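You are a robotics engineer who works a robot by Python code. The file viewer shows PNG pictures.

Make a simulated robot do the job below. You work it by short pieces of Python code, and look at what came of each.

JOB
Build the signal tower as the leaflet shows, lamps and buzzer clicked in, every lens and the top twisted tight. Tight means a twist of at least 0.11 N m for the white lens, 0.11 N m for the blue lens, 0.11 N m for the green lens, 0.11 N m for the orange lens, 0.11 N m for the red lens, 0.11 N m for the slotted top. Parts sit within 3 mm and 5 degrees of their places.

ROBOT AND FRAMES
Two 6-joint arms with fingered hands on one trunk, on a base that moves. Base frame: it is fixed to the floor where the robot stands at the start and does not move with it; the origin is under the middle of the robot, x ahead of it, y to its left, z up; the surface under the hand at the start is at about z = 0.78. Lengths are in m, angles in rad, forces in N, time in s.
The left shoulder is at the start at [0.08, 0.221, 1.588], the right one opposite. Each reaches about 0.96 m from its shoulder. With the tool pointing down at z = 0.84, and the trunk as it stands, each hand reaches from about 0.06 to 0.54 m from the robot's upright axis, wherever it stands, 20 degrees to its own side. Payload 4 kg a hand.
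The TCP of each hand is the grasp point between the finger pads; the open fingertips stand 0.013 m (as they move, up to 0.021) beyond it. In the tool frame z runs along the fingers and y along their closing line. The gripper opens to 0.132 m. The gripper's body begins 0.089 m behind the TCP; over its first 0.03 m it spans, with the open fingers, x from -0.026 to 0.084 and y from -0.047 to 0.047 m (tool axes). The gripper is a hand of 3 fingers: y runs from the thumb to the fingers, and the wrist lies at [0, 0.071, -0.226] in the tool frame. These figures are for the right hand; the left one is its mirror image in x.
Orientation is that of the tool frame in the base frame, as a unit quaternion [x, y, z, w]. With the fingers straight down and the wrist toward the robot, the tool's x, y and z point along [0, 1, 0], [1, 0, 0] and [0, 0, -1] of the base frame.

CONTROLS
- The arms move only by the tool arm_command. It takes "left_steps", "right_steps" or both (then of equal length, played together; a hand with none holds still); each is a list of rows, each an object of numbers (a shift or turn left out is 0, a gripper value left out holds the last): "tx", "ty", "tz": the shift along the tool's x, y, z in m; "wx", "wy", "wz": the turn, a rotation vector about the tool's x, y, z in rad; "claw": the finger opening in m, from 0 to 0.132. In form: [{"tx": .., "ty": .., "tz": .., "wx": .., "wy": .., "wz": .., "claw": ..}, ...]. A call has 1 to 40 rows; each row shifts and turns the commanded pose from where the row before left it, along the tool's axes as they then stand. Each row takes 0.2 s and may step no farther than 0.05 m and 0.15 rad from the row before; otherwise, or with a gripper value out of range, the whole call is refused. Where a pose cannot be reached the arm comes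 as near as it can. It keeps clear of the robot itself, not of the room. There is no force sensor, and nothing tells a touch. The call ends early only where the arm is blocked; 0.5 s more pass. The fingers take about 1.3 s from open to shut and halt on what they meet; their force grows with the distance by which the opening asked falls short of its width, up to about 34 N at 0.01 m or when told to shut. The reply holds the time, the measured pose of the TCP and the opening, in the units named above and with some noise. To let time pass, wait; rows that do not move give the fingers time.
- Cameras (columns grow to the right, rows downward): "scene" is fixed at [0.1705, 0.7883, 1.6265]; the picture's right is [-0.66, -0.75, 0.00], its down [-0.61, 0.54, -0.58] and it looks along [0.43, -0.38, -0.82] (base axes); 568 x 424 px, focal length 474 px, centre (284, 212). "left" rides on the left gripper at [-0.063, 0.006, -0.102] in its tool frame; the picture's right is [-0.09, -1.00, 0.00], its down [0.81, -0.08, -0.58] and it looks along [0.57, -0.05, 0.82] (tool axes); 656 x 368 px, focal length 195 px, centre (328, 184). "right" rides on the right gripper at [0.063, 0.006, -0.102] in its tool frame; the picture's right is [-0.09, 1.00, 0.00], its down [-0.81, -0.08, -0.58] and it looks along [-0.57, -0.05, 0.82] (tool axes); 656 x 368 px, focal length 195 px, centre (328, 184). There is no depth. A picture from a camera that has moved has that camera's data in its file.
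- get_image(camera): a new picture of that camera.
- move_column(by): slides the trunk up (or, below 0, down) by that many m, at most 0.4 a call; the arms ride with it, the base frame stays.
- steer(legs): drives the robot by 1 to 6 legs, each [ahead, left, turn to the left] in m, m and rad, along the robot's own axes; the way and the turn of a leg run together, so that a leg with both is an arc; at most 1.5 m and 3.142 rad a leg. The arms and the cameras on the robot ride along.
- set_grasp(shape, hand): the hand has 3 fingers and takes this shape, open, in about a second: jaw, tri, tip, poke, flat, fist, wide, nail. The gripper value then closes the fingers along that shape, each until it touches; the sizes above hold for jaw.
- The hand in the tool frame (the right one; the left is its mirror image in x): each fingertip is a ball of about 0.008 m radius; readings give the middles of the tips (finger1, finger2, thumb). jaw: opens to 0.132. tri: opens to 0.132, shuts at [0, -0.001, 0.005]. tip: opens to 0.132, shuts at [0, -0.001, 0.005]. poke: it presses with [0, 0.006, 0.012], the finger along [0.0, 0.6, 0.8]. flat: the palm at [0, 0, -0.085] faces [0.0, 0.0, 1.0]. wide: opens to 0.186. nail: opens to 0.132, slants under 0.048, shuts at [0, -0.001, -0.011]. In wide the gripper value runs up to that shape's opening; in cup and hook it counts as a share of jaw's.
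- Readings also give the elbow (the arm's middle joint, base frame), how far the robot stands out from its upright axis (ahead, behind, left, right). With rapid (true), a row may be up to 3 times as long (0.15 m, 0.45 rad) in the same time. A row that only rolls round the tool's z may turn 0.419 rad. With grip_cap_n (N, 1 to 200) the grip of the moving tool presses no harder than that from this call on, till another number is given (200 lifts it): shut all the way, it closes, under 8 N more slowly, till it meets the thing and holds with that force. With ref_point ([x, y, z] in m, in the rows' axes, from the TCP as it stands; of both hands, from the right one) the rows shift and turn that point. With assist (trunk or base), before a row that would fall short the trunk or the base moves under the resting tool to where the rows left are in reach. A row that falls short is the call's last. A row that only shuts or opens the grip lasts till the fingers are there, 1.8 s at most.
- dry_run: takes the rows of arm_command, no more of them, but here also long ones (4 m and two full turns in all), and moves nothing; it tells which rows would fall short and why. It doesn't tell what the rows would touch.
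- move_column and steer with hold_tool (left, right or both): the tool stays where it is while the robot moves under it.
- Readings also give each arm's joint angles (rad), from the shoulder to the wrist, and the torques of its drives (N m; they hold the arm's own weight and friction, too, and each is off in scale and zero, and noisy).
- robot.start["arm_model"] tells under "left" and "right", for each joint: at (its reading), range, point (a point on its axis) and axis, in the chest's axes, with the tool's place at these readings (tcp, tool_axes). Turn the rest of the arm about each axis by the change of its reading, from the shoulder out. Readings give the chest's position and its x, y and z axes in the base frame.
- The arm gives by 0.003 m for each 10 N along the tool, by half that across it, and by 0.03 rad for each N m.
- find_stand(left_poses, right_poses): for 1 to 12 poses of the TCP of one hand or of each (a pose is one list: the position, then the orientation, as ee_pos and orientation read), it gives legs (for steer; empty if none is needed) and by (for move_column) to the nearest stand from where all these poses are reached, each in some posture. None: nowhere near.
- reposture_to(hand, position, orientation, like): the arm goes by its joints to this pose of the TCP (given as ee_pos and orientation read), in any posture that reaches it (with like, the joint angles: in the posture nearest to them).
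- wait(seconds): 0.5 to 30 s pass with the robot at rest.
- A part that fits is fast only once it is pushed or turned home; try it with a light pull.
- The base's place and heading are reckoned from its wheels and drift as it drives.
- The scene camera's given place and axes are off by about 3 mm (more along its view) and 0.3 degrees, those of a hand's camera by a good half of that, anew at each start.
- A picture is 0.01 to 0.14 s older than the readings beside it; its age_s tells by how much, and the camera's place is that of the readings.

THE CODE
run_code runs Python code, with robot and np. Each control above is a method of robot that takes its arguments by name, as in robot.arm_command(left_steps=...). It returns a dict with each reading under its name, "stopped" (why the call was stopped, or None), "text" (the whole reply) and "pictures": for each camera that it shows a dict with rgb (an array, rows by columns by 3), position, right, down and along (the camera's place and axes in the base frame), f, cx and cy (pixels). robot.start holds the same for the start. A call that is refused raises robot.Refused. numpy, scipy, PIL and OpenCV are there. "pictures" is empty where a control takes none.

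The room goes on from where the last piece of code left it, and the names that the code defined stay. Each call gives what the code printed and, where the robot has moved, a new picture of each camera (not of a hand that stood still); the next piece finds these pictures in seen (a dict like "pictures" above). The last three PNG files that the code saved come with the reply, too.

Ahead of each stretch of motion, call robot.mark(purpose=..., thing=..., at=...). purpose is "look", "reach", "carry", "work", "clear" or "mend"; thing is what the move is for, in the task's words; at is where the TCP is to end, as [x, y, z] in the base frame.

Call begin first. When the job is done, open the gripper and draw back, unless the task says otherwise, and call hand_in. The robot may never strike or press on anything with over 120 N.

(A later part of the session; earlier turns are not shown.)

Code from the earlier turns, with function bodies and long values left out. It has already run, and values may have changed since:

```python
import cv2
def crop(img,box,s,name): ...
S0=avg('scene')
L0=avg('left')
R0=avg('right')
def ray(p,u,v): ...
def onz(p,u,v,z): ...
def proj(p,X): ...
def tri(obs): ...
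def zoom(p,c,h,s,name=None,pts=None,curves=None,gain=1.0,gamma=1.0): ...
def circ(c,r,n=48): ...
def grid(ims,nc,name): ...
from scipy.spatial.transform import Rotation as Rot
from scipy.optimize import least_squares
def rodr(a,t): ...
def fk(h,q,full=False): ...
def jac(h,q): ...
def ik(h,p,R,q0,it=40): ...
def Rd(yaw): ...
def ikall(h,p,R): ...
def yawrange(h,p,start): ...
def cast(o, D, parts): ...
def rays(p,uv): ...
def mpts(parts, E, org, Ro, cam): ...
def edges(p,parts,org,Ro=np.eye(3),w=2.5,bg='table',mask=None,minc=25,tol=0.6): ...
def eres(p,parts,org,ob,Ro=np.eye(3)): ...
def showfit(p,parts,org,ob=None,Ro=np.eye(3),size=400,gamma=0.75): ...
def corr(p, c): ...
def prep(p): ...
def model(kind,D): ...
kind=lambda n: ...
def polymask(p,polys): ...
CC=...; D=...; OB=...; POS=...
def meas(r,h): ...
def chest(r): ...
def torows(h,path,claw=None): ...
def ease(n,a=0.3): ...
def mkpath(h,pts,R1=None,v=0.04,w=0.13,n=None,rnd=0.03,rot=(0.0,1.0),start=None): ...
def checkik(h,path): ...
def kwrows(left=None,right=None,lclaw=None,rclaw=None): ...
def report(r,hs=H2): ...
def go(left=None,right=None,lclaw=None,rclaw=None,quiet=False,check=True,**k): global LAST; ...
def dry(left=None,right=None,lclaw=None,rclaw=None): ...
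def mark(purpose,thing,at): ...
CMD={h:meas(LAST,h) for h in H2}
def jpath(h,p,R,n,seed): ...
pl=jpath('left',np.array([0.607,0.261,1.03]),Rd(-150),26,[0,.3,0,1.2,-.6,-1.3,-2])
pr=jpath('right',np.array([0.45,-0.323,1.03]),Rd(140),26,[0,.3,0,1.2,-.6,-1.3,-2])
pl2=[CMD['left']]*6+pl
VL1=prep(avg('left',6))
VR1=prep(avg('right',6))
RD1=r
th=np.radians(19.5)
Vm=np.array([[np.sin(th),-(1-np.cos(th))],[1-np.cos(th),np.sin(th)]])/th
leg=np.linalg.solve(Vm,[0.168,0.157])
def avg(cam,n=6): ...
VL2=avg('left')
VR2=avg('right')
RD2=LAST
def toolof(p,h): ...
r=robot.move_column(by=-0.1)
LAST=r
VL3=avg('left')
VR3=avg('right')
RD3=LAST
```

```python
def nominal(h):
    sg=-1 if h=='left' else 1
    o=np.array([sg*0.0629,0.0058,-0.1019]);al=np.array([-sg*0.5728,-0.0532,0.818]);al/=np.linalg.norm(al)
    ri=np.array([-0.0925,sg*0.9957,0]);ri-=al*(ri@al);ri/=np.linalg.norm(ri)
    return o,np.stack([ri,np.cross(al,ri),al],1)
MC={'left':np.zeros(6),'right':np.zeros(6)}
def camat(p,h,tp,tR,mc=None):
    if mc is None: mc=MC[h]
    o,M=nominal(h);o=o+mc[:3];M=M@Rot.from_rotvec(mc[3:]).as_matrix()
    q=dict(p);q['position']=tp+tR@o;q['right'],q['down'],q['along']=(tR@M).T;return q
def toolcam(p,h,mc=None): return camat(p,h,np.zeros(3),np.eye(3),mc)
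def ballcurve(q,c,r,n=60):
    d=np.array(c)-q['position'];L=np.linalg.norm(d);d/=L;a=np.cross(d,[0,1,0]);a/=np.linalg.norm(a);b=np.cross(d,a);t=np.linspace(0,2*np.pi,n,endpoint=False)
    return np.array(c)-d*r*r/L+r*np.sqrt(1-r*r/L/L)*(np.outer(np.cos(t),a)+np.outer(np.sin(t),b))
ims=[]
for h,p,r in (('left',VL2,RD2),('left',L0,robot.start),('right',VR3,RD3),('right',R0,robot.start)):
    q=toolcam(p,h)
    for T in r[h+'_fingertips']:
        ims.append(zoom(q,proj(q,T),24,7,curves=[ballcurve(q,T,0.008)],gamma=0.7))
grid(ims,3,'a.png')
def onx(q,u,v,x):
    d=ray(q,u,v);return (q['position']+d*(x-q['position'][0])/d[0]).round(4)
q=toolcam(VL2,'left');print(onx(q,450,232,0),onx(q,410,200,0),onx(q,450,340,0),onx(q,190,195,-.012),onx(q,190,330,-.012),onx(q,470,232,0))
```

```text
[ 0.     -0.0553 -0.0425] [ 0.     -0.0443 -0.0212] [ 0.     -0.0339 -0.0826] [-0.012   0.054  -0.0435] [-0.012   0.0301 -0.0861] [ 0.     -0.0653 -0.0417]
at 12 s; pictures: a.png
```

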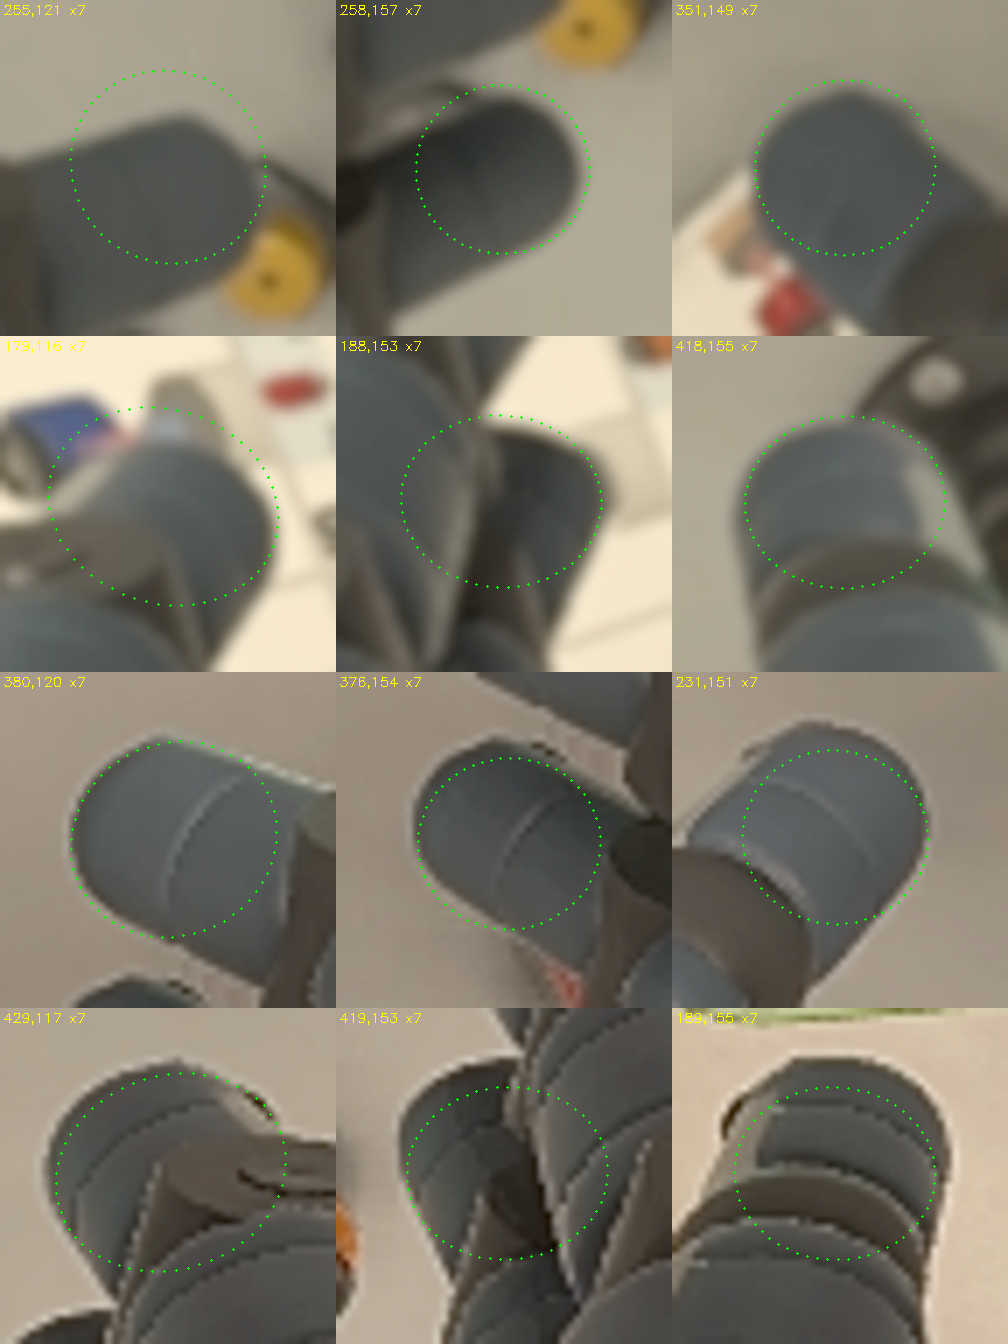

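```python
lib3=r'''
from scipy.sparse import lil_matrix
def fmask(p,h,tips,grow=0.0):
    q=toolcam(p,h);m=np.zeros(p['rgb'].shape[:2],np.uint8)
    for T in np.array(tips):
        s=np.sign(T[1]);K=np.array([T[0],s*(0.046+0.26*abs(T[1])),-0.042]);B=np.array([T[0],s*0.036,-0.083]);J=T*0.5+K*0.5+[0,s*0.002,0.003]
        ch=[(T,0.0098),(J,0.0125),(K,0.0165),(B,0.015)]
        for (a,ra),(b,rb) in zip(ch[:-1],ch[1:]):
            u=np.vstack([proj(q,ballcurve(q,a,ra+grow,20)),proj(q,ballcurve(q,b,rb+grow,20))])
            cv2.fillConvexPoly(m,cv2.convexHull(u.round().astype(np.int32)),1)
    m[325:,120:540]=1
    return m>0
def toolmeas(p,h,r):
    o,M=nominal(h);Mc=np.stack([p['right'],p['down'],p['along']],1);U,_,V=np.linalg.svd(Mc@M.T);R1=U@V;p1=np.array(p['position'])-R1@o
    p2,R2=meas(r,h);return (p1+p2)/2,Rot.from_matrix(np.array([R1,R2])).mean([0.7,0.3]).as_matrix()
def mkview(p,h,r,ep=1):
    p['mask']=fmask(p,h,r[h+'_fingertips']);tp,tR=toolmeas(p,h,r)
    return dict(p=p,h=h,tp=tp,tR=tR,ep=ep,c=np.zeros(6),tips=np.array(r[h+'_fingertips']),w=r[h+'_width'],objs=None,sp=0.0007,sr=0.001)
def vtool(v,c=None,E=None):
    if c is None:c=v['c']
    tp=v['tp']+c[:3];tR=Rot.from_rotvec(c[3:]).as_matrix()@v['tR']
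    if v['ep']==0:
        if E is None:E=EP
        Rz=rodr([0,0,1.],E[2]);tp=Rz@tp+[E[0],E[1],0];tR=Rz@tR
    return tp,tR
def vcam(v,c=None,mc=None,E=None):
    if v['h']=='scene':
        if E is None:E=EP
        q=corr(v['p'],SC if mc is None else mc);Rz=rodr([0,0,1.],E[2]);q['position']=Rz@q['position']+[E[0],E[1],0]
        for k in('right','down','along'):q[k]=Rz@q[k]
        return q
    return camat(v['p'],v['h'],*vtool(v,c,E),mc)
def org(n,d=None,P_=None): return np.r_[(POS if P_ is None else P_)[n],(D if d is None else d)['zt']]
def bgof(n): return 'rack' if n[0]=='l' else 'table'
def visible(v,names):
    q=vcam(v);out=[];o=q['position']
    for n in names:
        X=org(n)+[0,0,0.015];d=X-o
        if d@q['along']<0.03 or np.linalg.norm(d)>(0.55 if v['h']!='scene' else 2):continue
        u=proj(q,X)
        if -20<u[0]<2*q['cx']+20 and -20<u[1]<2*q['cy']+20:out.append(n)
    return out
def getedges(v,n,w):
    q=vcam(v);ob=edges(q,model(kind(n),D),org(n),w=w,bg=bgof(n))
    if len(ob[0])==0:return ob
    ok=np.ones(len(ob[0]),bool);dist=np.linalg.norm(org(n)-q['position'])
    for m in v['objs']:
        if m!=n and np.linalg.norm(org(m)-org(n))<0.2:
            for s in(-2,2): ok&=cast(q['position']-org(m),rays(q,ob[1]+s*ob[2]),model(kind(m),D))[1]<0
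    return tuple(a[ok] for a in ob)
def bundle(views,its=(3,2,2),fixD=(),verbose=True):
    global D,POS,SC,EP,OB
    names=sorted({n for v in views for n in v['objs']});dk=[k for k in D if k not in fixD];nd=len(dk);nv=len(views)
    iD=21;iP=iD+nd;iV=iP+2*len(names)
    for w in its:
        OB=[(i,n,getedges(v,n,w)) for i,v in enumerate(views) for n in v['objs']];OB=[o for o in OB if len(o[2][0])>=8]
        x0=np.r_[MC['left'],MC['right'],SC,EP,[D[k] for k in dk],np.concatenate([POS[n] for n in names]),np.concatenate([v['c'] for v in views])]
        sg=np.r_[[.0018]*3,[.003]*3,[.0018]*3,[.003]*3,.003,.003,.005,[.005]*3,.01,.01,.02,[.002]*nd,[.01]*(2*len(names)),np.concatenate([[v['sp']]*3+[v['sr']]*3 for v in views])]
        xm=np.zeros(len(x0));xm[iD:iV]=x0[iD:iV]
        def blk(x,i,n,ob,cache):
            v=views[i]
            if i not in cache:cache[i]=vcam(v,x[iV+6*i:iV+6*i+6],x[dict(left=0,right=6,scene=12)[v['h']]:][:6],x[18:21])
            if 'd' not in cache:cache['d']={**D,**dict(zip(dk,x[iD:iP]))}
            d=cache['d'];j=iP+2*names.index(n)
            return eres(cache[i],model(kind(n),d),[x[j],x[j+1],d['zt']],ob)/(0.8 if v['h']=='left' else 0.6)
        def allr(x,sel=None):
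            c={};return [blk(x,*o,c) if (sel is None or sel(o)) else None for o in OB]
        x=x0.copy()
        for gn in range(4):
            r0=allr(x);off=np.r_[0,np.cumsum([len(a) for a in r0])];r=np.concatenate(r0);J=np.zeros((len(r),len(x)))
            for k in range(len(x)):
                if k<18:hh=('left','right','scene')[k//6];sel=lambda o:views[o[0]]['h']==hh
                elif k<21:sel=lambda o:views[o[0]]['ep']==0
                elif k<iP:sel=None
                elif k<iV:sel=lambda o:o[1]==names[(k-iP)//2]
                else:sel=lambda o:o[0]==(k-iV)//6
                if gn>0:break
                y=x.copy();y[k]+=1e-5
                for b,a in enumerate(allr(y,sel)):
                    if a is not None:J[off[b]:off[b+1],k]=(a-r0[b])/1e-5
            if gn==0:J0=J
            wt=1/(1+(r/0.6)**2);A=J0.T@(J0*wt[:,None])+np.diag(1/sg**2);x=x-np.linalg.solve(A,J0.T@(wt*r)+(x-xm)/sg**2)
        MC['left']=x[:6].copy();MC['right']=x[6:12].copy();SC=x[12:18].copy();EP=x[18:21].copy();D.update(zip(dk,x[iD:iP]));POS.update(zip(names,x[iP:iV].reshape(-1,2).copy()))
        for i,v in enumerate(views):v['c']=x[iV+6*i:iV+6*i+6].copy()
    sd=np.sqrt(np.diag(np.linalg.inv(A)))
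    if verbose:
        np.set_printoptions(suppress=True,linewidth=200)
        print('med',np.median(np.abs(r)),len(r));print('MC',(x[:12]*1e3).round(1),'\nsd',(sd[:12]*1e3).round(1));print('SC',(SC*1e3).round(1),'EP',(EP*1e3).round(1))
        print({k:round(float(v)*1e3,1) for k,v in D.items()});print({k:v.round(4).tolist() for k,v in POS.items()})
        for v in views:print(v['h'],(v['c']*1e3).round(1))
def showview(views,i,name=None,size=220):
    ims=[showfit(vcam(views[i]),model(kind(n),D),org(n),ob,size=size) for j,n,ob in OB if j==i]
    ims=[cv2.resize(a,(size,size),interpolation=cv2.INTER_AREA) for a in ims]
    if name:grid(ims,6,name)
    return ims
'''
exec(lib3)
SC=CC[0].copy();EP=np.zeros(3)
D.update(Hk=0.012,Rp=0.0075)
VS=dict(p=S0,h='scene',ep=0,c=np.zeros(6),sp=1e-5,sr=1e-5,objs=list(POS))
views=[VS,mkview(L0,'left',robot.start,0),mkview(R0,'right',robot.start,0),mkview(VL1,'left',RD1,0),mkview(VR1,'right',RD1,0),mkview(VL2,'left',RD2),mkview(VR2,'right',RD2),mkview(VL3,'left',RD3),mkview(VR3,'right',RD3)]
ims=[]
for v in views[1:]:
    v['objs']=visible(v,POS);q=vcam(v);a=v['p']['rgb'].copy();a[v['p']['mask']]=a[v['p']['mask']]//2+np.array([60,0,0],np.uint8)
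    for n in v['objs']:
        for pt in model(kind(n),D):
            for x in proj(q,circ(org(n)+[0,0,pt[3]],pt[1])): cv2.circle(a,(int(x[0]),int(x[1])),0,(0,255,0),-1)
    ims.append(a)
grid(ims,2,'a.png')
```

```text
at 12 s; pictures: a.png
```

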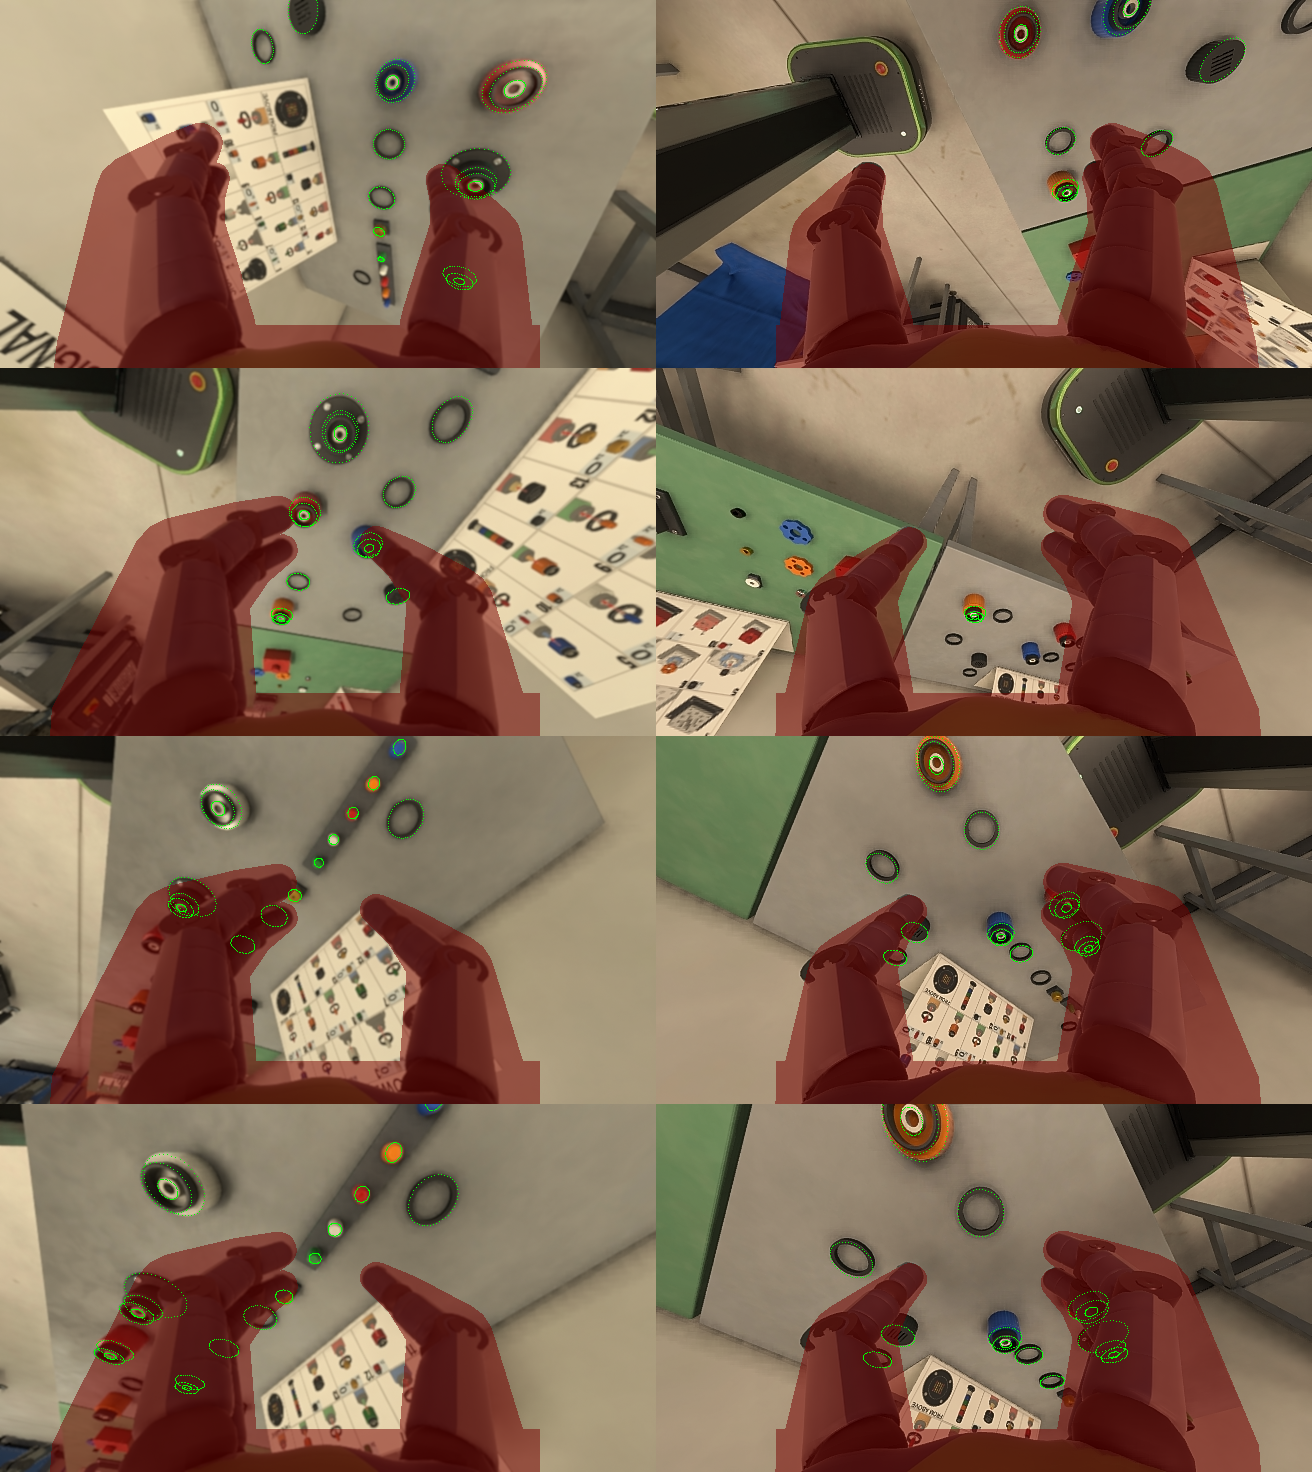

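```python
import time
t0=time.time()
for v in views[1:]:
    v['objs']=[n for n in v['objs'] if not (n[0]=='l' and np.linalg.norm(org(n)-vcam(v)['position'])>0.45)]
bundle(views,its=(3.5,3,2,2))
print(time.time()-t0)
ims=showview(views,3)+showview(views,5)+showview(views,7)+showview(views,8)
grid(ims,6,'a.png')
```

```text
med 0.25519257468007484 6384
MC [-1.3 -0.1  0.6  1.   0.7  0.8 -0.5  0.7  0.   0.   0.3 -4.2] 
sd [0.5 0.6 1.  1.  1.1 1.1 0.7 0.7 1.  1.  1.  1.2]
SC [-0.7  0.6 -0.6  5.6 -9.3  2.6] EP [-1.2  0.   0.6]
{'zt': 780.3, 'Rl': 27.4, 'Hl': 35.7, 'Rn': 21.4, 'Rni': 17.9, 'Hn': 12.4, 'Rs': 8.8, 'Rsi': 5.3, 'Hs': 10.7, 'Rro': 27.9, 'Rri': 21.9, 'Hr': 6.3, 'Rf': 44.7, 'Hf': 3.1, 'Rb': 27.5, 'Hb': 29.3, 'Rt': 27.7, 'Ht': 24.7, 'Rp': 7.8, 'Hp': 14.2, 'Hk': 17.0, 'Rz': 13.3, 'Hz': 10.1}
{'base': [0.5908, 0.3062], 'red': [0.6129, 0.1772], 'blue': [0.7476, 0.1905], 'orange': [0.7125, -0.0967], 'r4': [0.6994, 0.0016], 'r3': [0.7344, 0.2947], 'r2': [0.7171, 0.4132], 'r1': [0.7008, 0.717], 'buz': [0.6976, 0.4906], 'white': [0.528, 0.5022], 'green': [0.4524, 0.7019], 'top': [0.9152, 0.117], 'r5': [0.8896, -0.0206], 'r6': [1.0228, 0.1709], 'lgreen': [0.6706, 0.5658], 'lwhite': [0.6559, 0.6084], 'lred': [0.6416, 0.6508], 'lorange': [0.6269, 0.6932], 'lblue': [0.6127, 0.7364]}
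scene [0. 0. 0. 0. 0. 0.]
left [ 0.2 -0.3  0.2  0.  -0.7 -0.2]
right [-0.2 -0.1 -0.7  0.5  0.6  0.3]
left [ 0.1  0.   0.2  0.3 -0.2 -0.1]
right [-0.1  0.3  0.1  0.2 -0.   0.2]
left [-0.   0.6 -0.6  0.5 -0.1 -0.4]
right [-0.1  0.3  1.2  0.7 -0.2 -0.7]
left [ 0.2 -0.5  0.3 -0.3 -0.3  0.7]
right [-0.  -0.4 -0.6 -0.2  0.4  0.6]
4.259636402130127
at 12 s; pictures: a.png
```

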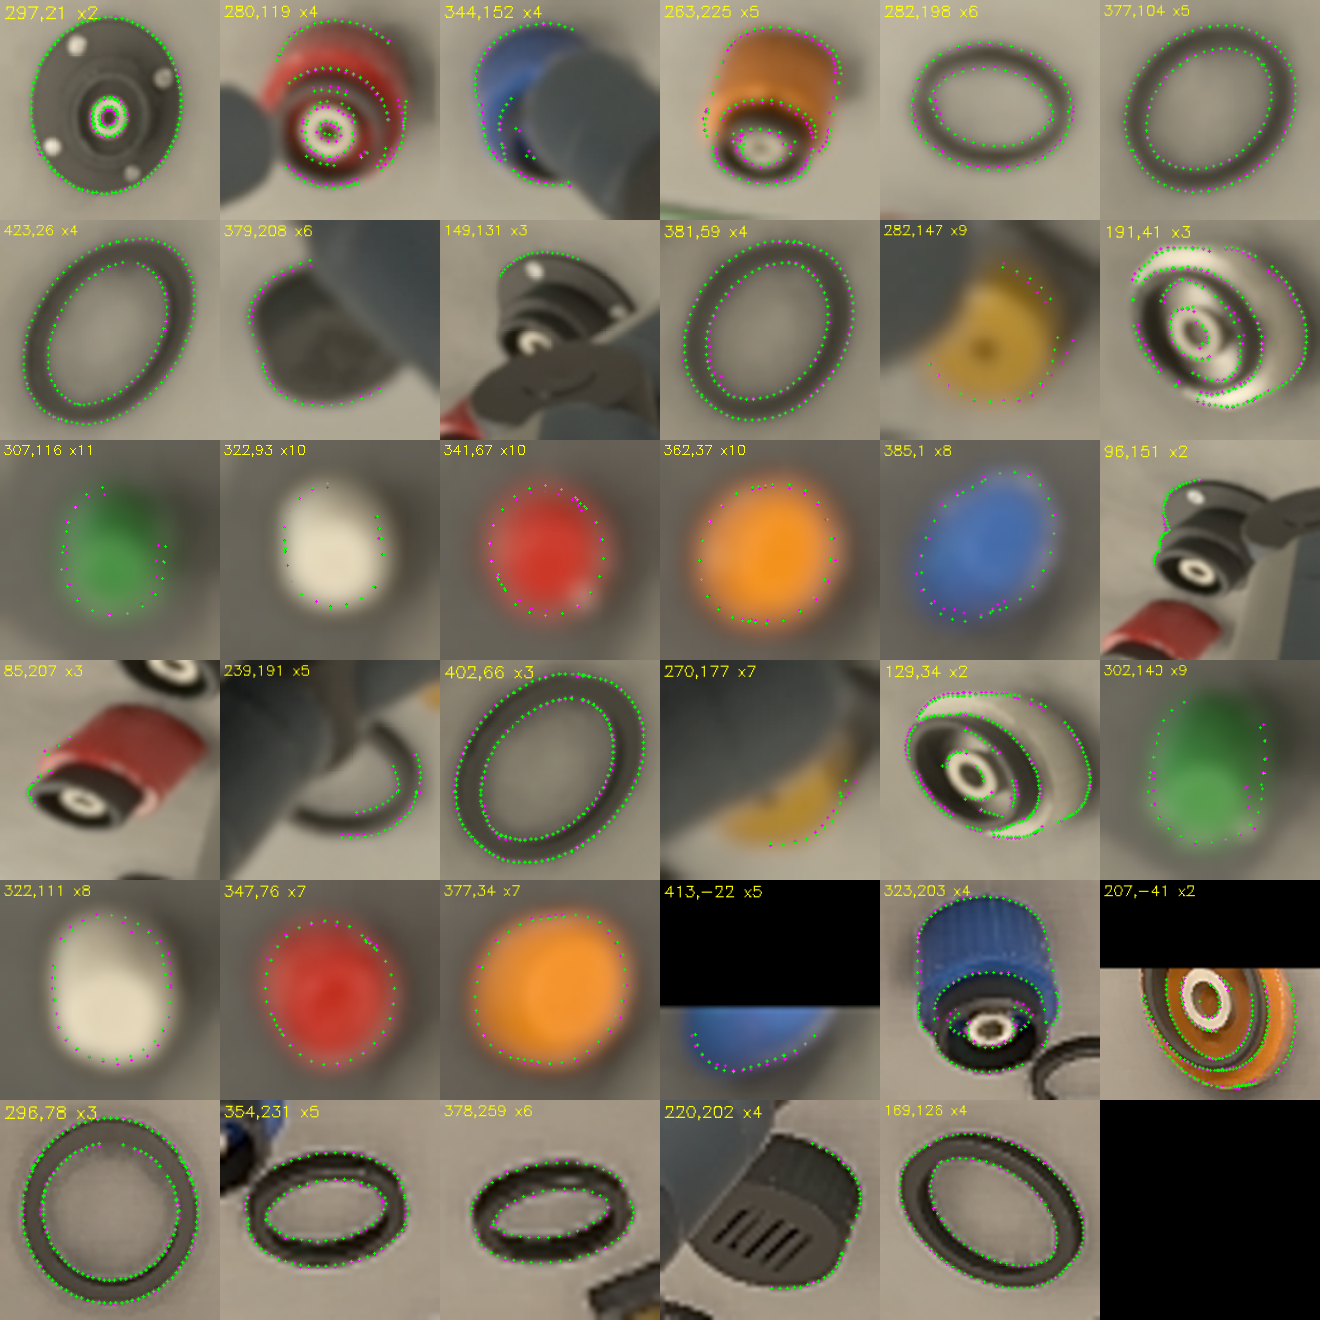

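```python
CMD['left']=vtool(views[7]);CMD['right']=vtool(views[8])
def yawof(R): return np.degrees(np.arctan2(R[1,1],R[0,1]))
print(yawof(CMD['left'][1]),yawof(CMD['right'][1]))
RL=Rd(-130)
tgt=np.r_[POS['lwhite'],0.842]-RL@np.array([0,0.0022,0])
mark('reach','white lamp',tgt-[0,0,0.03])
r=go(left=mkpath('left',[tgt+[0,0,0.04],tgt],RL,v=0.025),lclaw=0.034)
v=mkview(avg('left'),'left',r);v['objs']=[n for n in visible(v,POS) if n in('lwhite','lgreen','lred','lorange','white','r1','base')];views.append(v)
bundle(views,its=(3,2))
grid(showview(views,len(views)-1,size=330)+[zoom(v['p'],(328,150),55,3)],4,'a.png')
zoom(v['p'],(335,140),70,7,'b.png',gamma=0.7);
```

```text
-130.06541828175395 159.59292322253492
t 13.8 chest [0.1673, 0.1571, 1.4865]
left pos [0.6601 0.61   0.8411] err mm [ 2.8 -0.1 -0.9] rot mrad [ 0.   0.  -2.3] w 0.0343 tq [-0.95, 13.85, 0.07, 6.31, -0.4, 0.53, -0.01]
med 0.26640479497870306 7036
MC [-1.3 -0.2  0.5  1.2  0.2  0.8 -0.5  0.6 -0.1 -0.   0.4 -4.2] 
sd [0.5 0.6 1.  0.9 1.  1.1 0.7 0.7 1.  0.9 1.  1.2]
SC [-1.   0.8 -0.4  5.9 -9.   2.5] EP [-1.1  0.   0.7]
{'zt': 780.4, 'Rl': 27.5, 'Hl': 35.5, 'Rn': 21.3, 'Rni': 17.9, 'Hn': 12.8, 'Rs': 8.9, 'Rsi': 5.2, 'Hs': 10.3, 'Rro': 27.9, 'Rri': 22.0, 'Hr': 6.2, 'Rf': 44.6, 'Hf': 3.6, 'Rb': 27.6, 'Hb': 29.4, 'Rt': 27.7, 'Ht': 24.7, 'Rp': 7.9, 'Hp': 15.1, 'Hk': 16.7, 'Rz': 13.3, 'Hz': 10.2}
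{'base': [0.5909, 0.3063], 'red': [0.613, 0.1772], 'blue': [0.7478, 0.1906], 'orange': [0.7127, -0.0967], 'r4': [0.6996, 0.0016], 'r3': [0.7345, 0.2947], 'r2': [0.7172, 0.4133], 'r1': [0.7008, 0.717], 'buz': [0.6978, 0.4909], 'white': [0.5281, 0.5023], 'green': [0.4525, 0.7019], 'top': [0.9154, 0.117], 'r5': [0.8898, -0.0206], 'r6': [1.023, 0.1709], 'lgreen': [0.6705, 0.5663], 'lwhite': [0.6558, 0.6088], 'lred': [0.6415, 0.651], 'lorange': [0.627, 0.6931], 'lblue': [0.6128, 0.7364]}
scene [0. 0. 0. 0. 0. 0.]
left [ 0.1 -0.3  0.3  0.1 -0.5 -0.1]
right [-0.2 -0.1 -0.7  0.4  0.6  0.2]
left [ 0.1  0.1  0.3  0.3 -0.3 -0.1]
right [-0.1  0.2  0.   0.1  0.   0.2]
left [ 0.1  0.7 -0.7  0.5 -0.2 -0.2]
right [-0.1  0.3  1.2  0.7 -0.2 -0.6]
left [ 0.3 -0.3  0.1 -0.7 -0.4  0.8]
right [ 0.  -0.4 -0.6 -0.3  0.4  0.6]
left [-0.4 -0.3  0.1  0.4  0.5 -0.5]
at 14 s; pictures: scene, left, a.png, b.png
```

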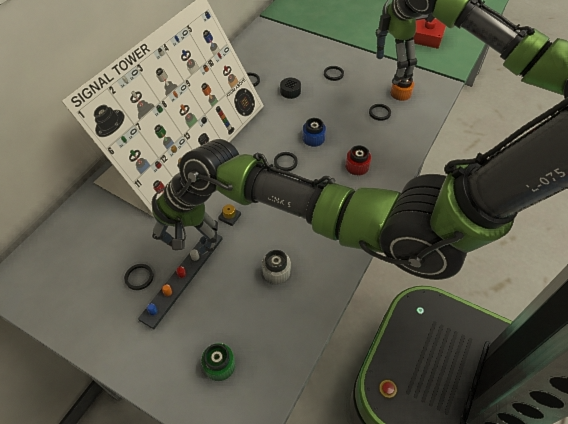

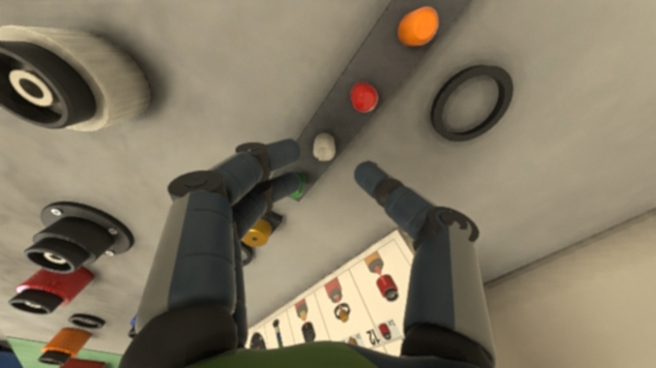

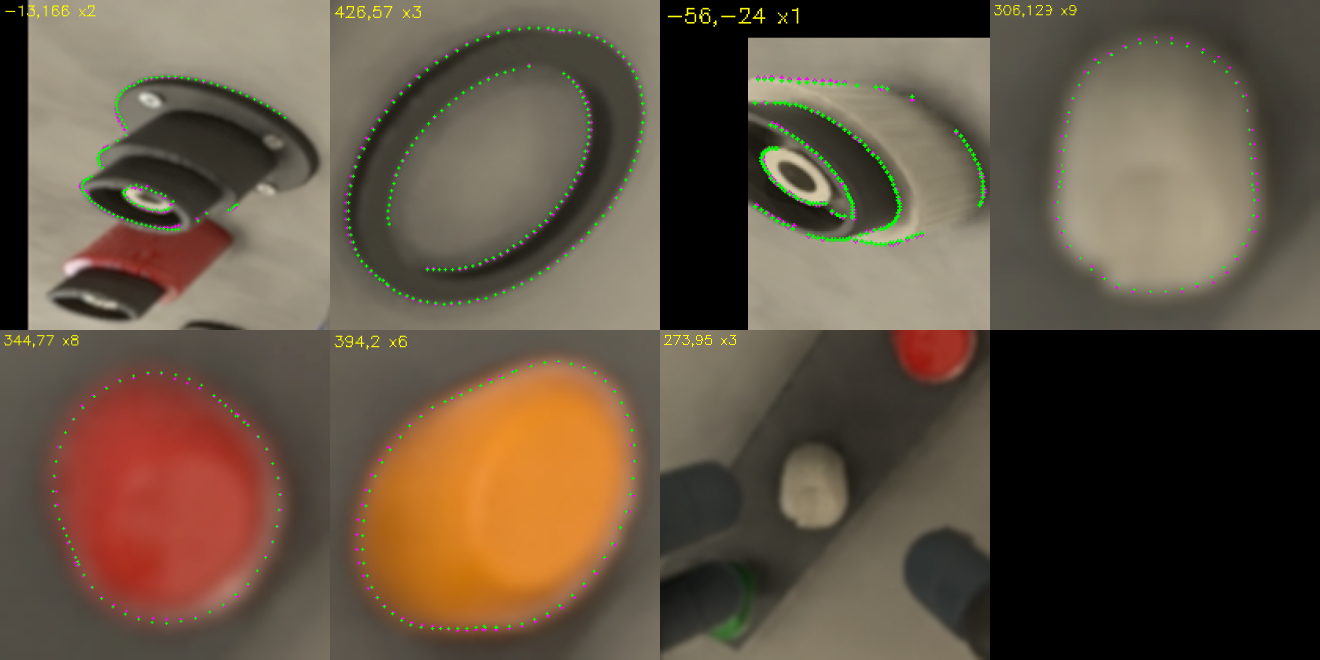

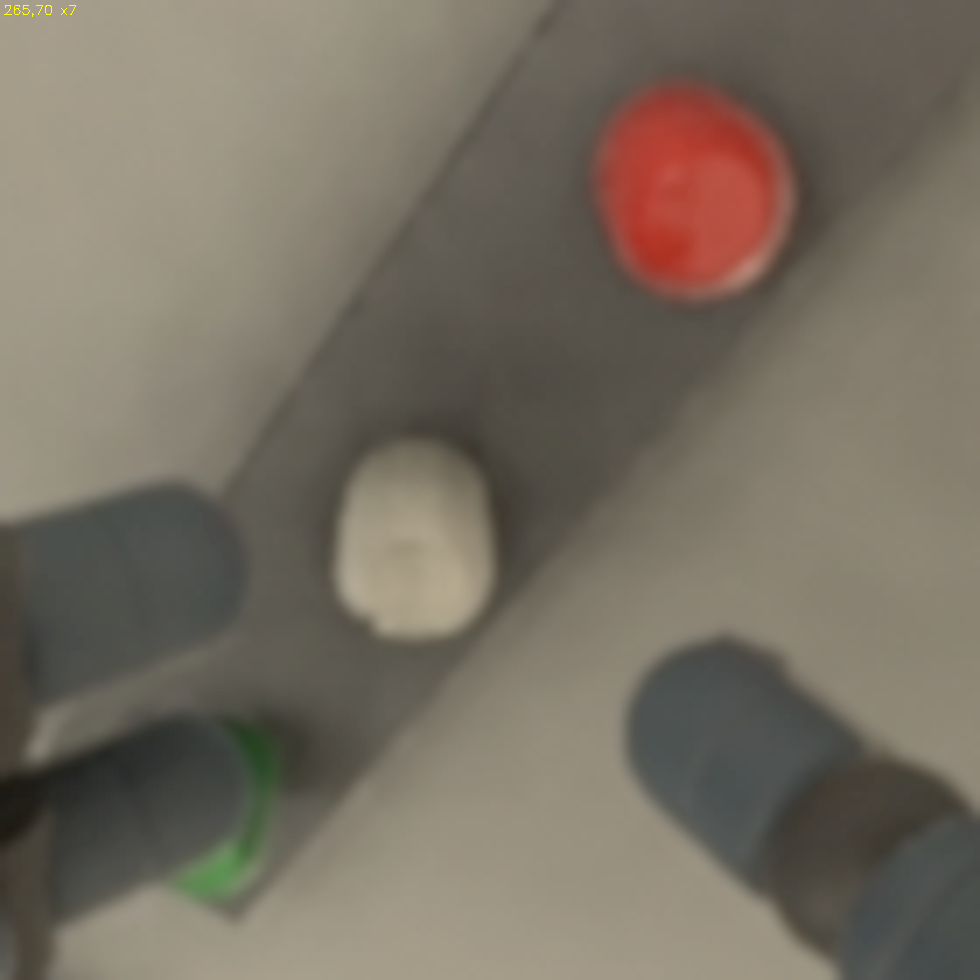

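```python
tp,tR=vtool(views[-1]);print(tp,(tp-CMD['left'][0])*1e3,Rot.from_matrix(tR@CMD['left'][1].T).as_rotvec()*1e3)
print(toolmeas(views[-1]['p'],'left',LAST)[0],LAST['left_ee_pos'],LAST['left_fingertips'])
def fkw(r,h):
    c,M=chest(r);p,R=fk(h,np.array(r[h+'_joint angles']));return c+M@p,M@R
for r_,v_ in ((RD2,views[5]),(RD3,views[7]),(LAST,views[-1])): print((fkw(r_,'left')[0]-vtool(v_)[0])*1e3)
print(tR.T@(org('lwhite')+[0,0,0.028]-tp)*1e3)
```

```text
[0.65858174 0.60998789 0.8424265 ] [ 1.23351385 -0.0773081   0.42650339] [ 0.65308488  1.26933078 -1.17338956]
[0.6589467  0.61032177 0.84231413] [0.6601, 0.61, 0.8411] [[-0.0127, 0.025, 0.0046], [0.0121, 0.0253, 0.0045], [0.0008, -0.026, 0.0045]]
[-3.04355213 -3.28133967  2.25860998]
[-1.72012561 -3.19419009  1.7813778 ]
[-2.35213269 -2.98994468  0.89147476]
[-1.34018818  2.66334127 34.02366747]
at 14 s; pictures: none, as the robot has not moved
```

```python
CMD['left']=(tp,tR)
tgt=np.r_[POS['lwhite'],0.8130]-RL@np.array([0,0.0022,0])
mark('reach','white lamp',tgt)
pa=mkpath('left',[tgt+[0,0,0.012],tgt],RL,v=0.01,rnd=0.006)
r=go(left=pa+[pa[-1]]*2,lclaw=[None]*(len(pa)+1)+[0.0],grip_cap_n=15)
print(r['left_fingertips'])
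G1=mkview(avg('left'),'left',r)
zoom(G1['p'],(328,170),60,8,'b.png',gamma=0.7);
```

```text
t 16.9 chest [0.1674, 0.1571, 1.4865]
left pos [0.657  0.6118 0.8118] err mm [-0.2  1.3 -1.2] rot mrad [ 1.9 -0.7 -2.3] w 0.0068 tq [-0.73, 14.29, -0.03, 6.36, -0.24, 0.41, -0.02]
[[-0.0119, 0.0108, 0.0051], [0.0115, 0.0147, 0.0051], [0.0001, -0.009, 0.0036]]
at 17 s; pictures: scene, left, b.png
```

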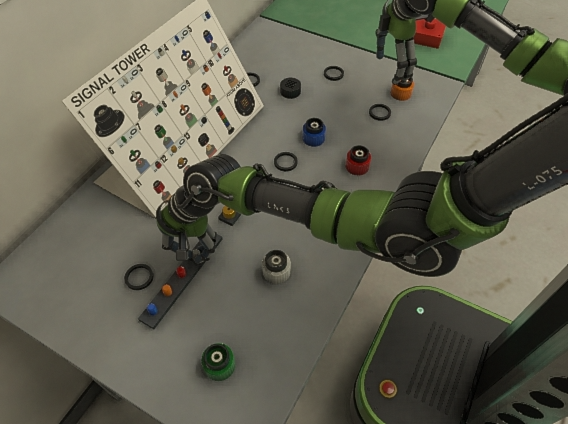

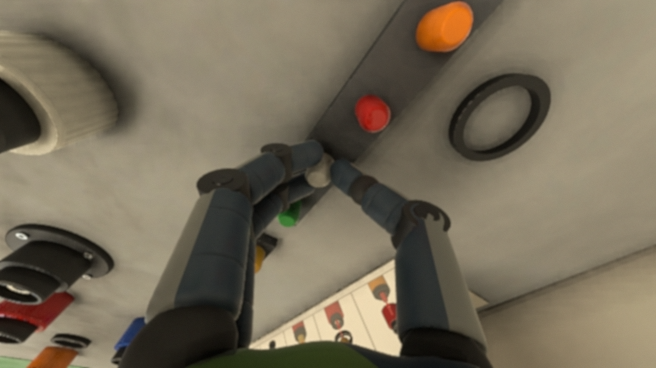

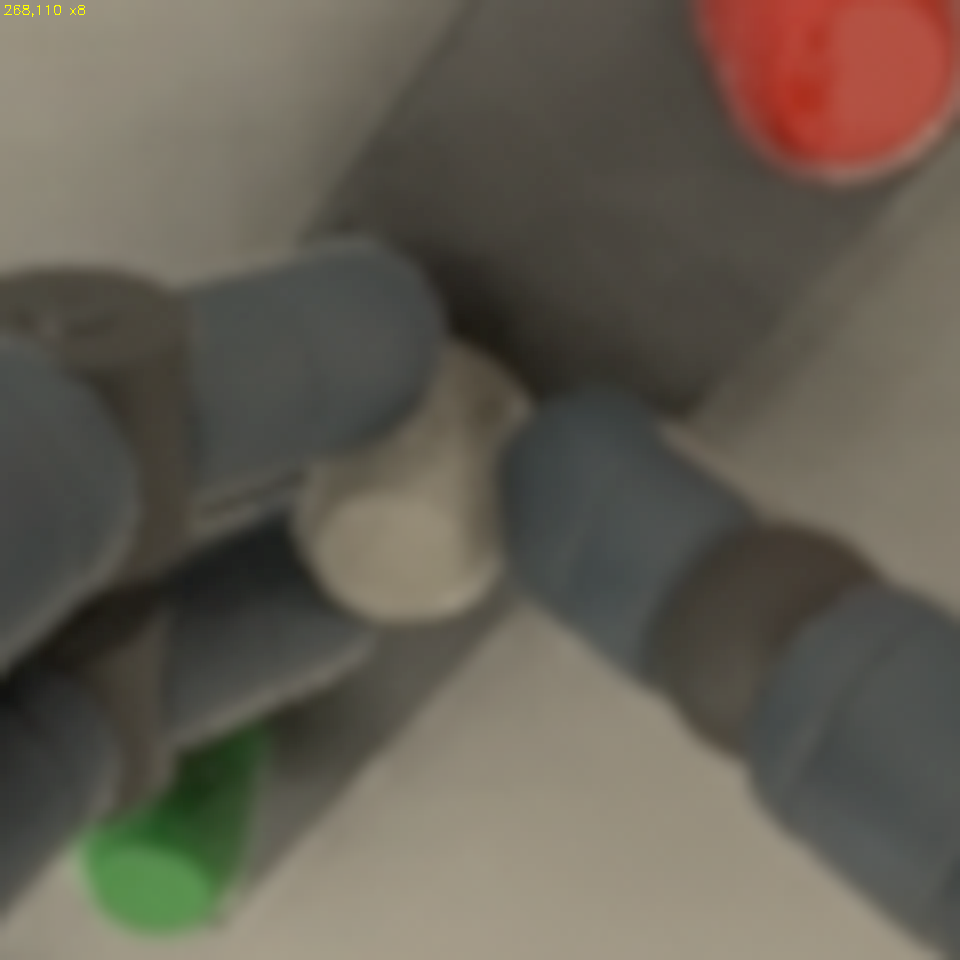

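```python
def locate(v,names,its=(3,2),verbose=True):
    v['objs']=[n for n in visible(v,names)]
    sg=np.r_[[v['sp']]*3,[v['sr']]*3]
    for w in its:
        ob={n:getedges(v,n,w) for n in v['objs']}
        def f(c):
            q=vcam(v,c);return np.concatenate([c/sg*0.4]+[eres(q,model(kind(n),D),org(n),ob[n])*0.6 for n in ob])
        s=least_squares(f,v['c'],x_scale=1e-3,loss='cauchy',f_scale=0.4);v['c']=s.x
    v['ob']=ob
    if verbose:print('locate',(v['c']*1e3).round(1),{n:len(o[0]) for n,o in ob.items()},'med',np.median(np.abs(s.fun[6:])).round(2) if len(s.fun)>6 else None)
    return vtool(v)
tp,tR=locate(G1,['lred','lorange','white','r1','base'])
print(tp,(tp-CMD['left'][0])*1e3)
q=toolcam(G1['p'],'left')
b=tR.T@(org('lwhite')+[0,0,0.0163]-tp);print('lamp bottom in tool, if unmoved',b*1e3)
def tcirc(c,r,ax=(0,0,1),n=50):
    ax=np.array(ax,float);ax/=np.linalg.norm(ax);a=np.cross(ax,[0,1,0]);a/=np.linalg.norm(a);bb=np.cross(ax,a);t=np.linspace(0,2*np.pi,n,endpoint=False)
    return np.array(c)+r*(np.outer(np.cos(t),a)+np.outer(np.sin(t),bb))
ims=[]
for ty,tx in ((0,0),(0.1,0.05),(0.2,0.1)):
    ax=np.array([tx,ty,-1.]);ax/=np.linalg.norm(ax);bb=b+np.array([tx,ty,0])*0.006
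    ims.append(zoom(q,(322,168),32,7,curves=[tcirc(bb,.008,ax),tcirc(bb+ax*0.0145,.008,ax),tcirc(bb+ax*0.016,.006,ax)]+[ballcurve(q,T,.0075) for T in G1['tips'][:1]],gamma=0.7))
grid(ims,3,'a.png')
```

```text
locate [ 0.1 -1.  -0.2  0.   2.2 -0.2] {'lred': 68, 'lorange': 71, 'white': 72, 'r1': 180, 'base': 95} med 0.16
[0.6565012  0.61120532 0.81161973] [-0.71151616  0.68545816 -1.38027161]
lamp bottom in tool, if unmoved [ 1.02943497  2.25830841 14.91262274]
at 17 s; pictures: a.png
```

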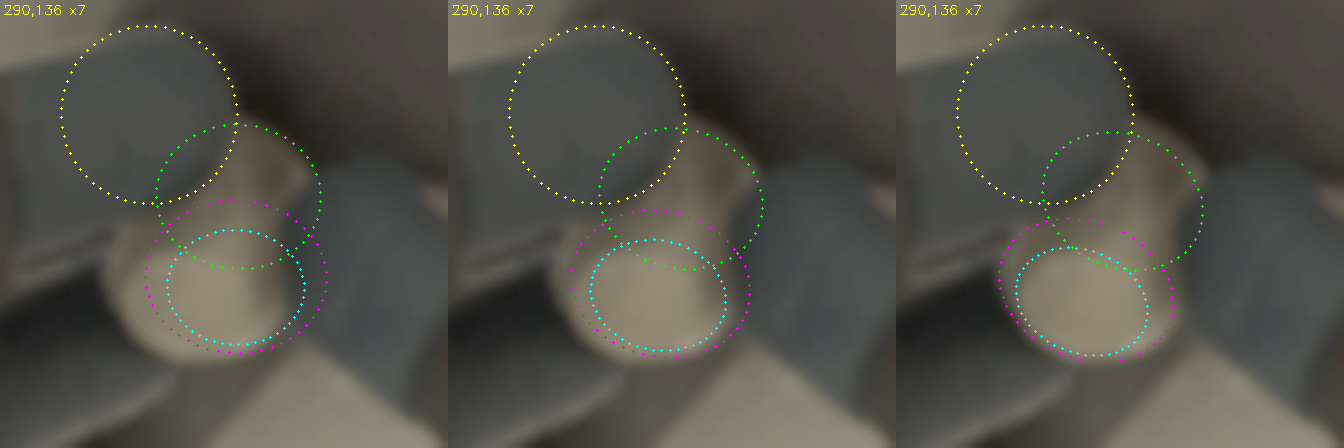

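```python
CMD['left']=(tp,tR)
tgt=np.r_[POS['lwhite'],0.8130]-RL@np.array([0,0.0035,0])
mark('mend','white lamp',tgt)
r=go(left=[CMD['left']],lclaw=0.022)
G2=mkview(avg('left'),'left',r);print(r['left_fingertips'])
pa=mkpath('left',[tgt],RL,n=2)
r=go(left=pa+[pa[-1]],lclaw=[None,None,0.0],grip_cap_n=3)
G3=mkview(avg('left'),'left',r);print(r['left_fingertips'])
ims=[]
for G in (G2,G3):
    tp,tR=locate(G,['lred','lorange','white','r1','base']);print(tp,(tp-tgt)*1e3)
    q=toolcam(G['p'],'left');b=tR.T@(org('lwhite')+[0,0,0.0163]-tp);print('lamp bottom in tool, if unmoved',b*1e3)
    ax=tR.T@[0,0,1.]
    ims.append(zoom(q,(322,168),36,9,curves=[tcirc(b,.008,ax),tcirc(b+ax*0.0145,.008,ax),tcirc(b+ax*0.016,.006,ax)],gamma=0.7))
grid(ims,2,'a.png')
```

```text
t 18.1 chest [0.1673, 0.157, 1.4865]
left pos [0.6568 0.6117 0.8118] err mm [0.3 0.5 0.2] rot mrad [ 0.5 -3.1 -0.8] w 0.0238 tq [-0.5, 14.38, -0.03, 7.03, -0.22, 0.37, -0.09]
[[-0.0117, 0.0187, 0.0047], [0.0118, 0.0202, 0.0048], [0.0002, -0.02, 0.0036]]
t 20.0 chest [0.1673, 0.157, 1.4865]
left pos [0.6591 0.6116 0.8143] err mm [1.1 0.1 1.3] rot mrad [ 1.9 -0.7 -2.3] w 0.0078 tq [-0.64, 14.37, 0.59, 7.43, -0.26, 0.43, -0.09]
[[-0.0122, 0.0125, 0.0049], [0.0121, 0.0115, 0.005], [-0.0002, -0.0132, 0.0038]]
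locate [ 0.1 -1.  -0.3  0.   2.4 -0.2] {'lred': 64, 'lorange': 71, 'white': 72, 'r1': 181, 'base': 97} med 0.16
[0.65628256 0.61107873 0.81157664] [-1.76577413 -0.43698969 -1.42336276]
lamp bottom in tool, if unmoved [ 1.11791397  2.01417589 14.86984401]
locate [-0.8 -0.3 -1.1 -0.3  3.2 -0.5] {'lred': 68, 'lorange': 66, 'white': 72, 'r1': 181, 'base': 100} med 0.16
[0.65791452 0.61150115 0.81370811] [-0.13381661 -0.01457544  0.70810567]
lamp bottom in tool, if unmoved [ 0.14275182  3.39284704 17.00417539]
at 20 s; pictures: scene, a.png
```

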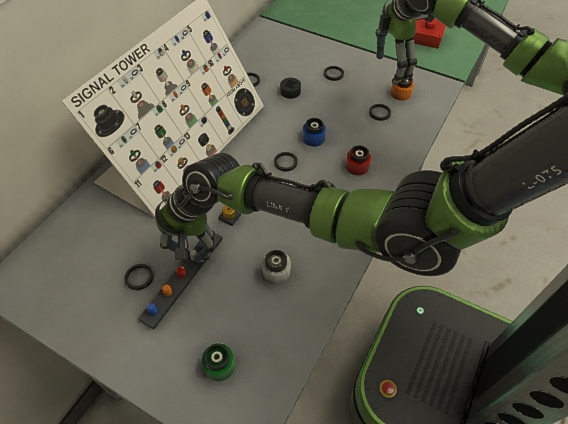

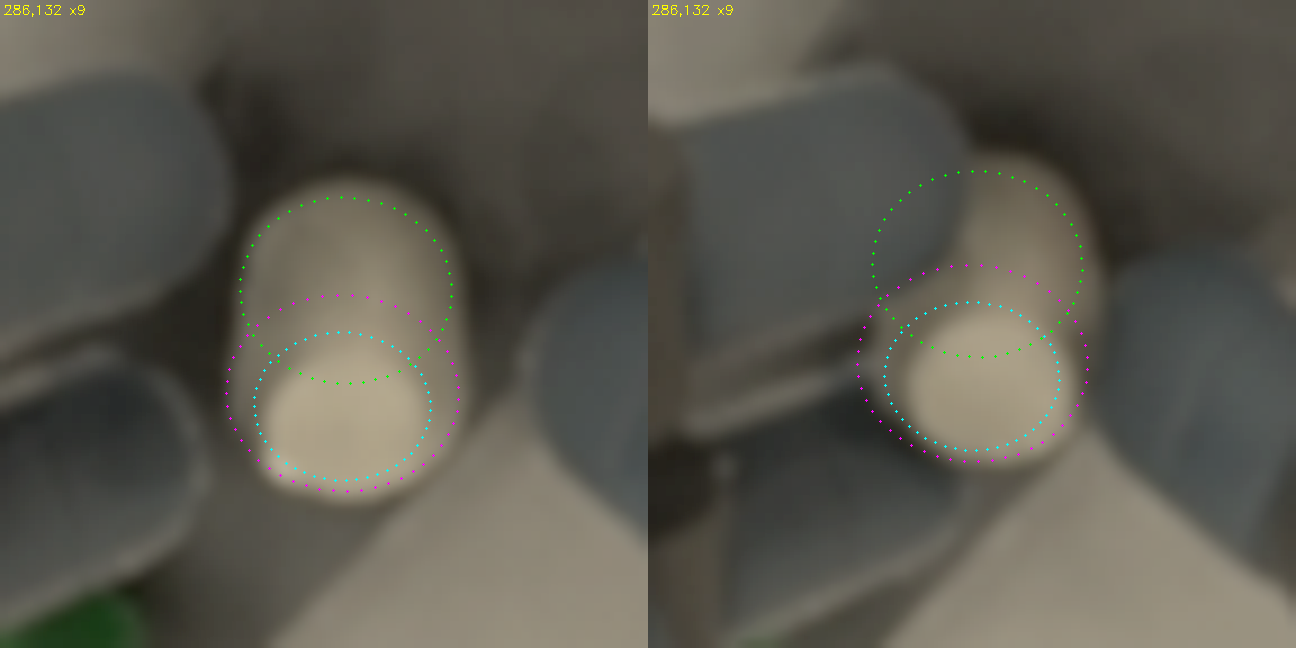

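```python
CMD['left']=(tp,RL)
T0=np.r_[POS['base'],0.868]-RL@np.array([0,0.003,0])
mark('carry','white lamp',T0-[0,0,0.03])
r=go(left=mkpath('left',[tp+[0,0,0.028]],v=0.008))
G4=mkview(avg('left'),'left',r);print(r['left_fingertips'])
p=CMD['left'][0]
r=go(left=mkpath('left',[p+[0,0,0.04],T0+[0,0,0.014],T0],v=0.035),lclaw=0.0,grip_cap_n=15)
G5=mkview(avg('left'),'left',r);print(r['left_fingertips'])
grid([zoom(G['p'],(324,158),42,8,gamma=0.7) for G in (G4,G5)],2,'a.png')
```

```text
t 21.8 chest [0.1672, 0.157, 1.4865]
left pos [0.6582 0.611  0.841 ] err mm [ 0.3 -0.5 -0.7] rot mrad [ 1.9 -0.7 -2.3] w 0.0077 tq [-0.33, 14.5, 0.37, 6.92, -0.22, 0.51, 0.02]
[[-0.0122, 0.0125, 0.0049], [0.0121, 0.0115, 0.005], [-0.0002, -0.0132, 0.0038]]
t 25.1 chest [0.1656, 0.1575, 1.4867]
left pos [0.594  0.3073 0.8669] err mm [ 1.2 -1.3 -1.1] rot mrad [-7.  -1.7  0.2] w 0.0081 tq [-0.71, 9.63, 0.37, 6.97, -0.36, 0.22, -0.08]
[[-0.0121, 0.0111, 0.0044], [0.0115, 0.0091, 0.0033], [-0.0002, -0.0113, 0.0022]]
at 25 s; pictures: scene, left, a.png
```

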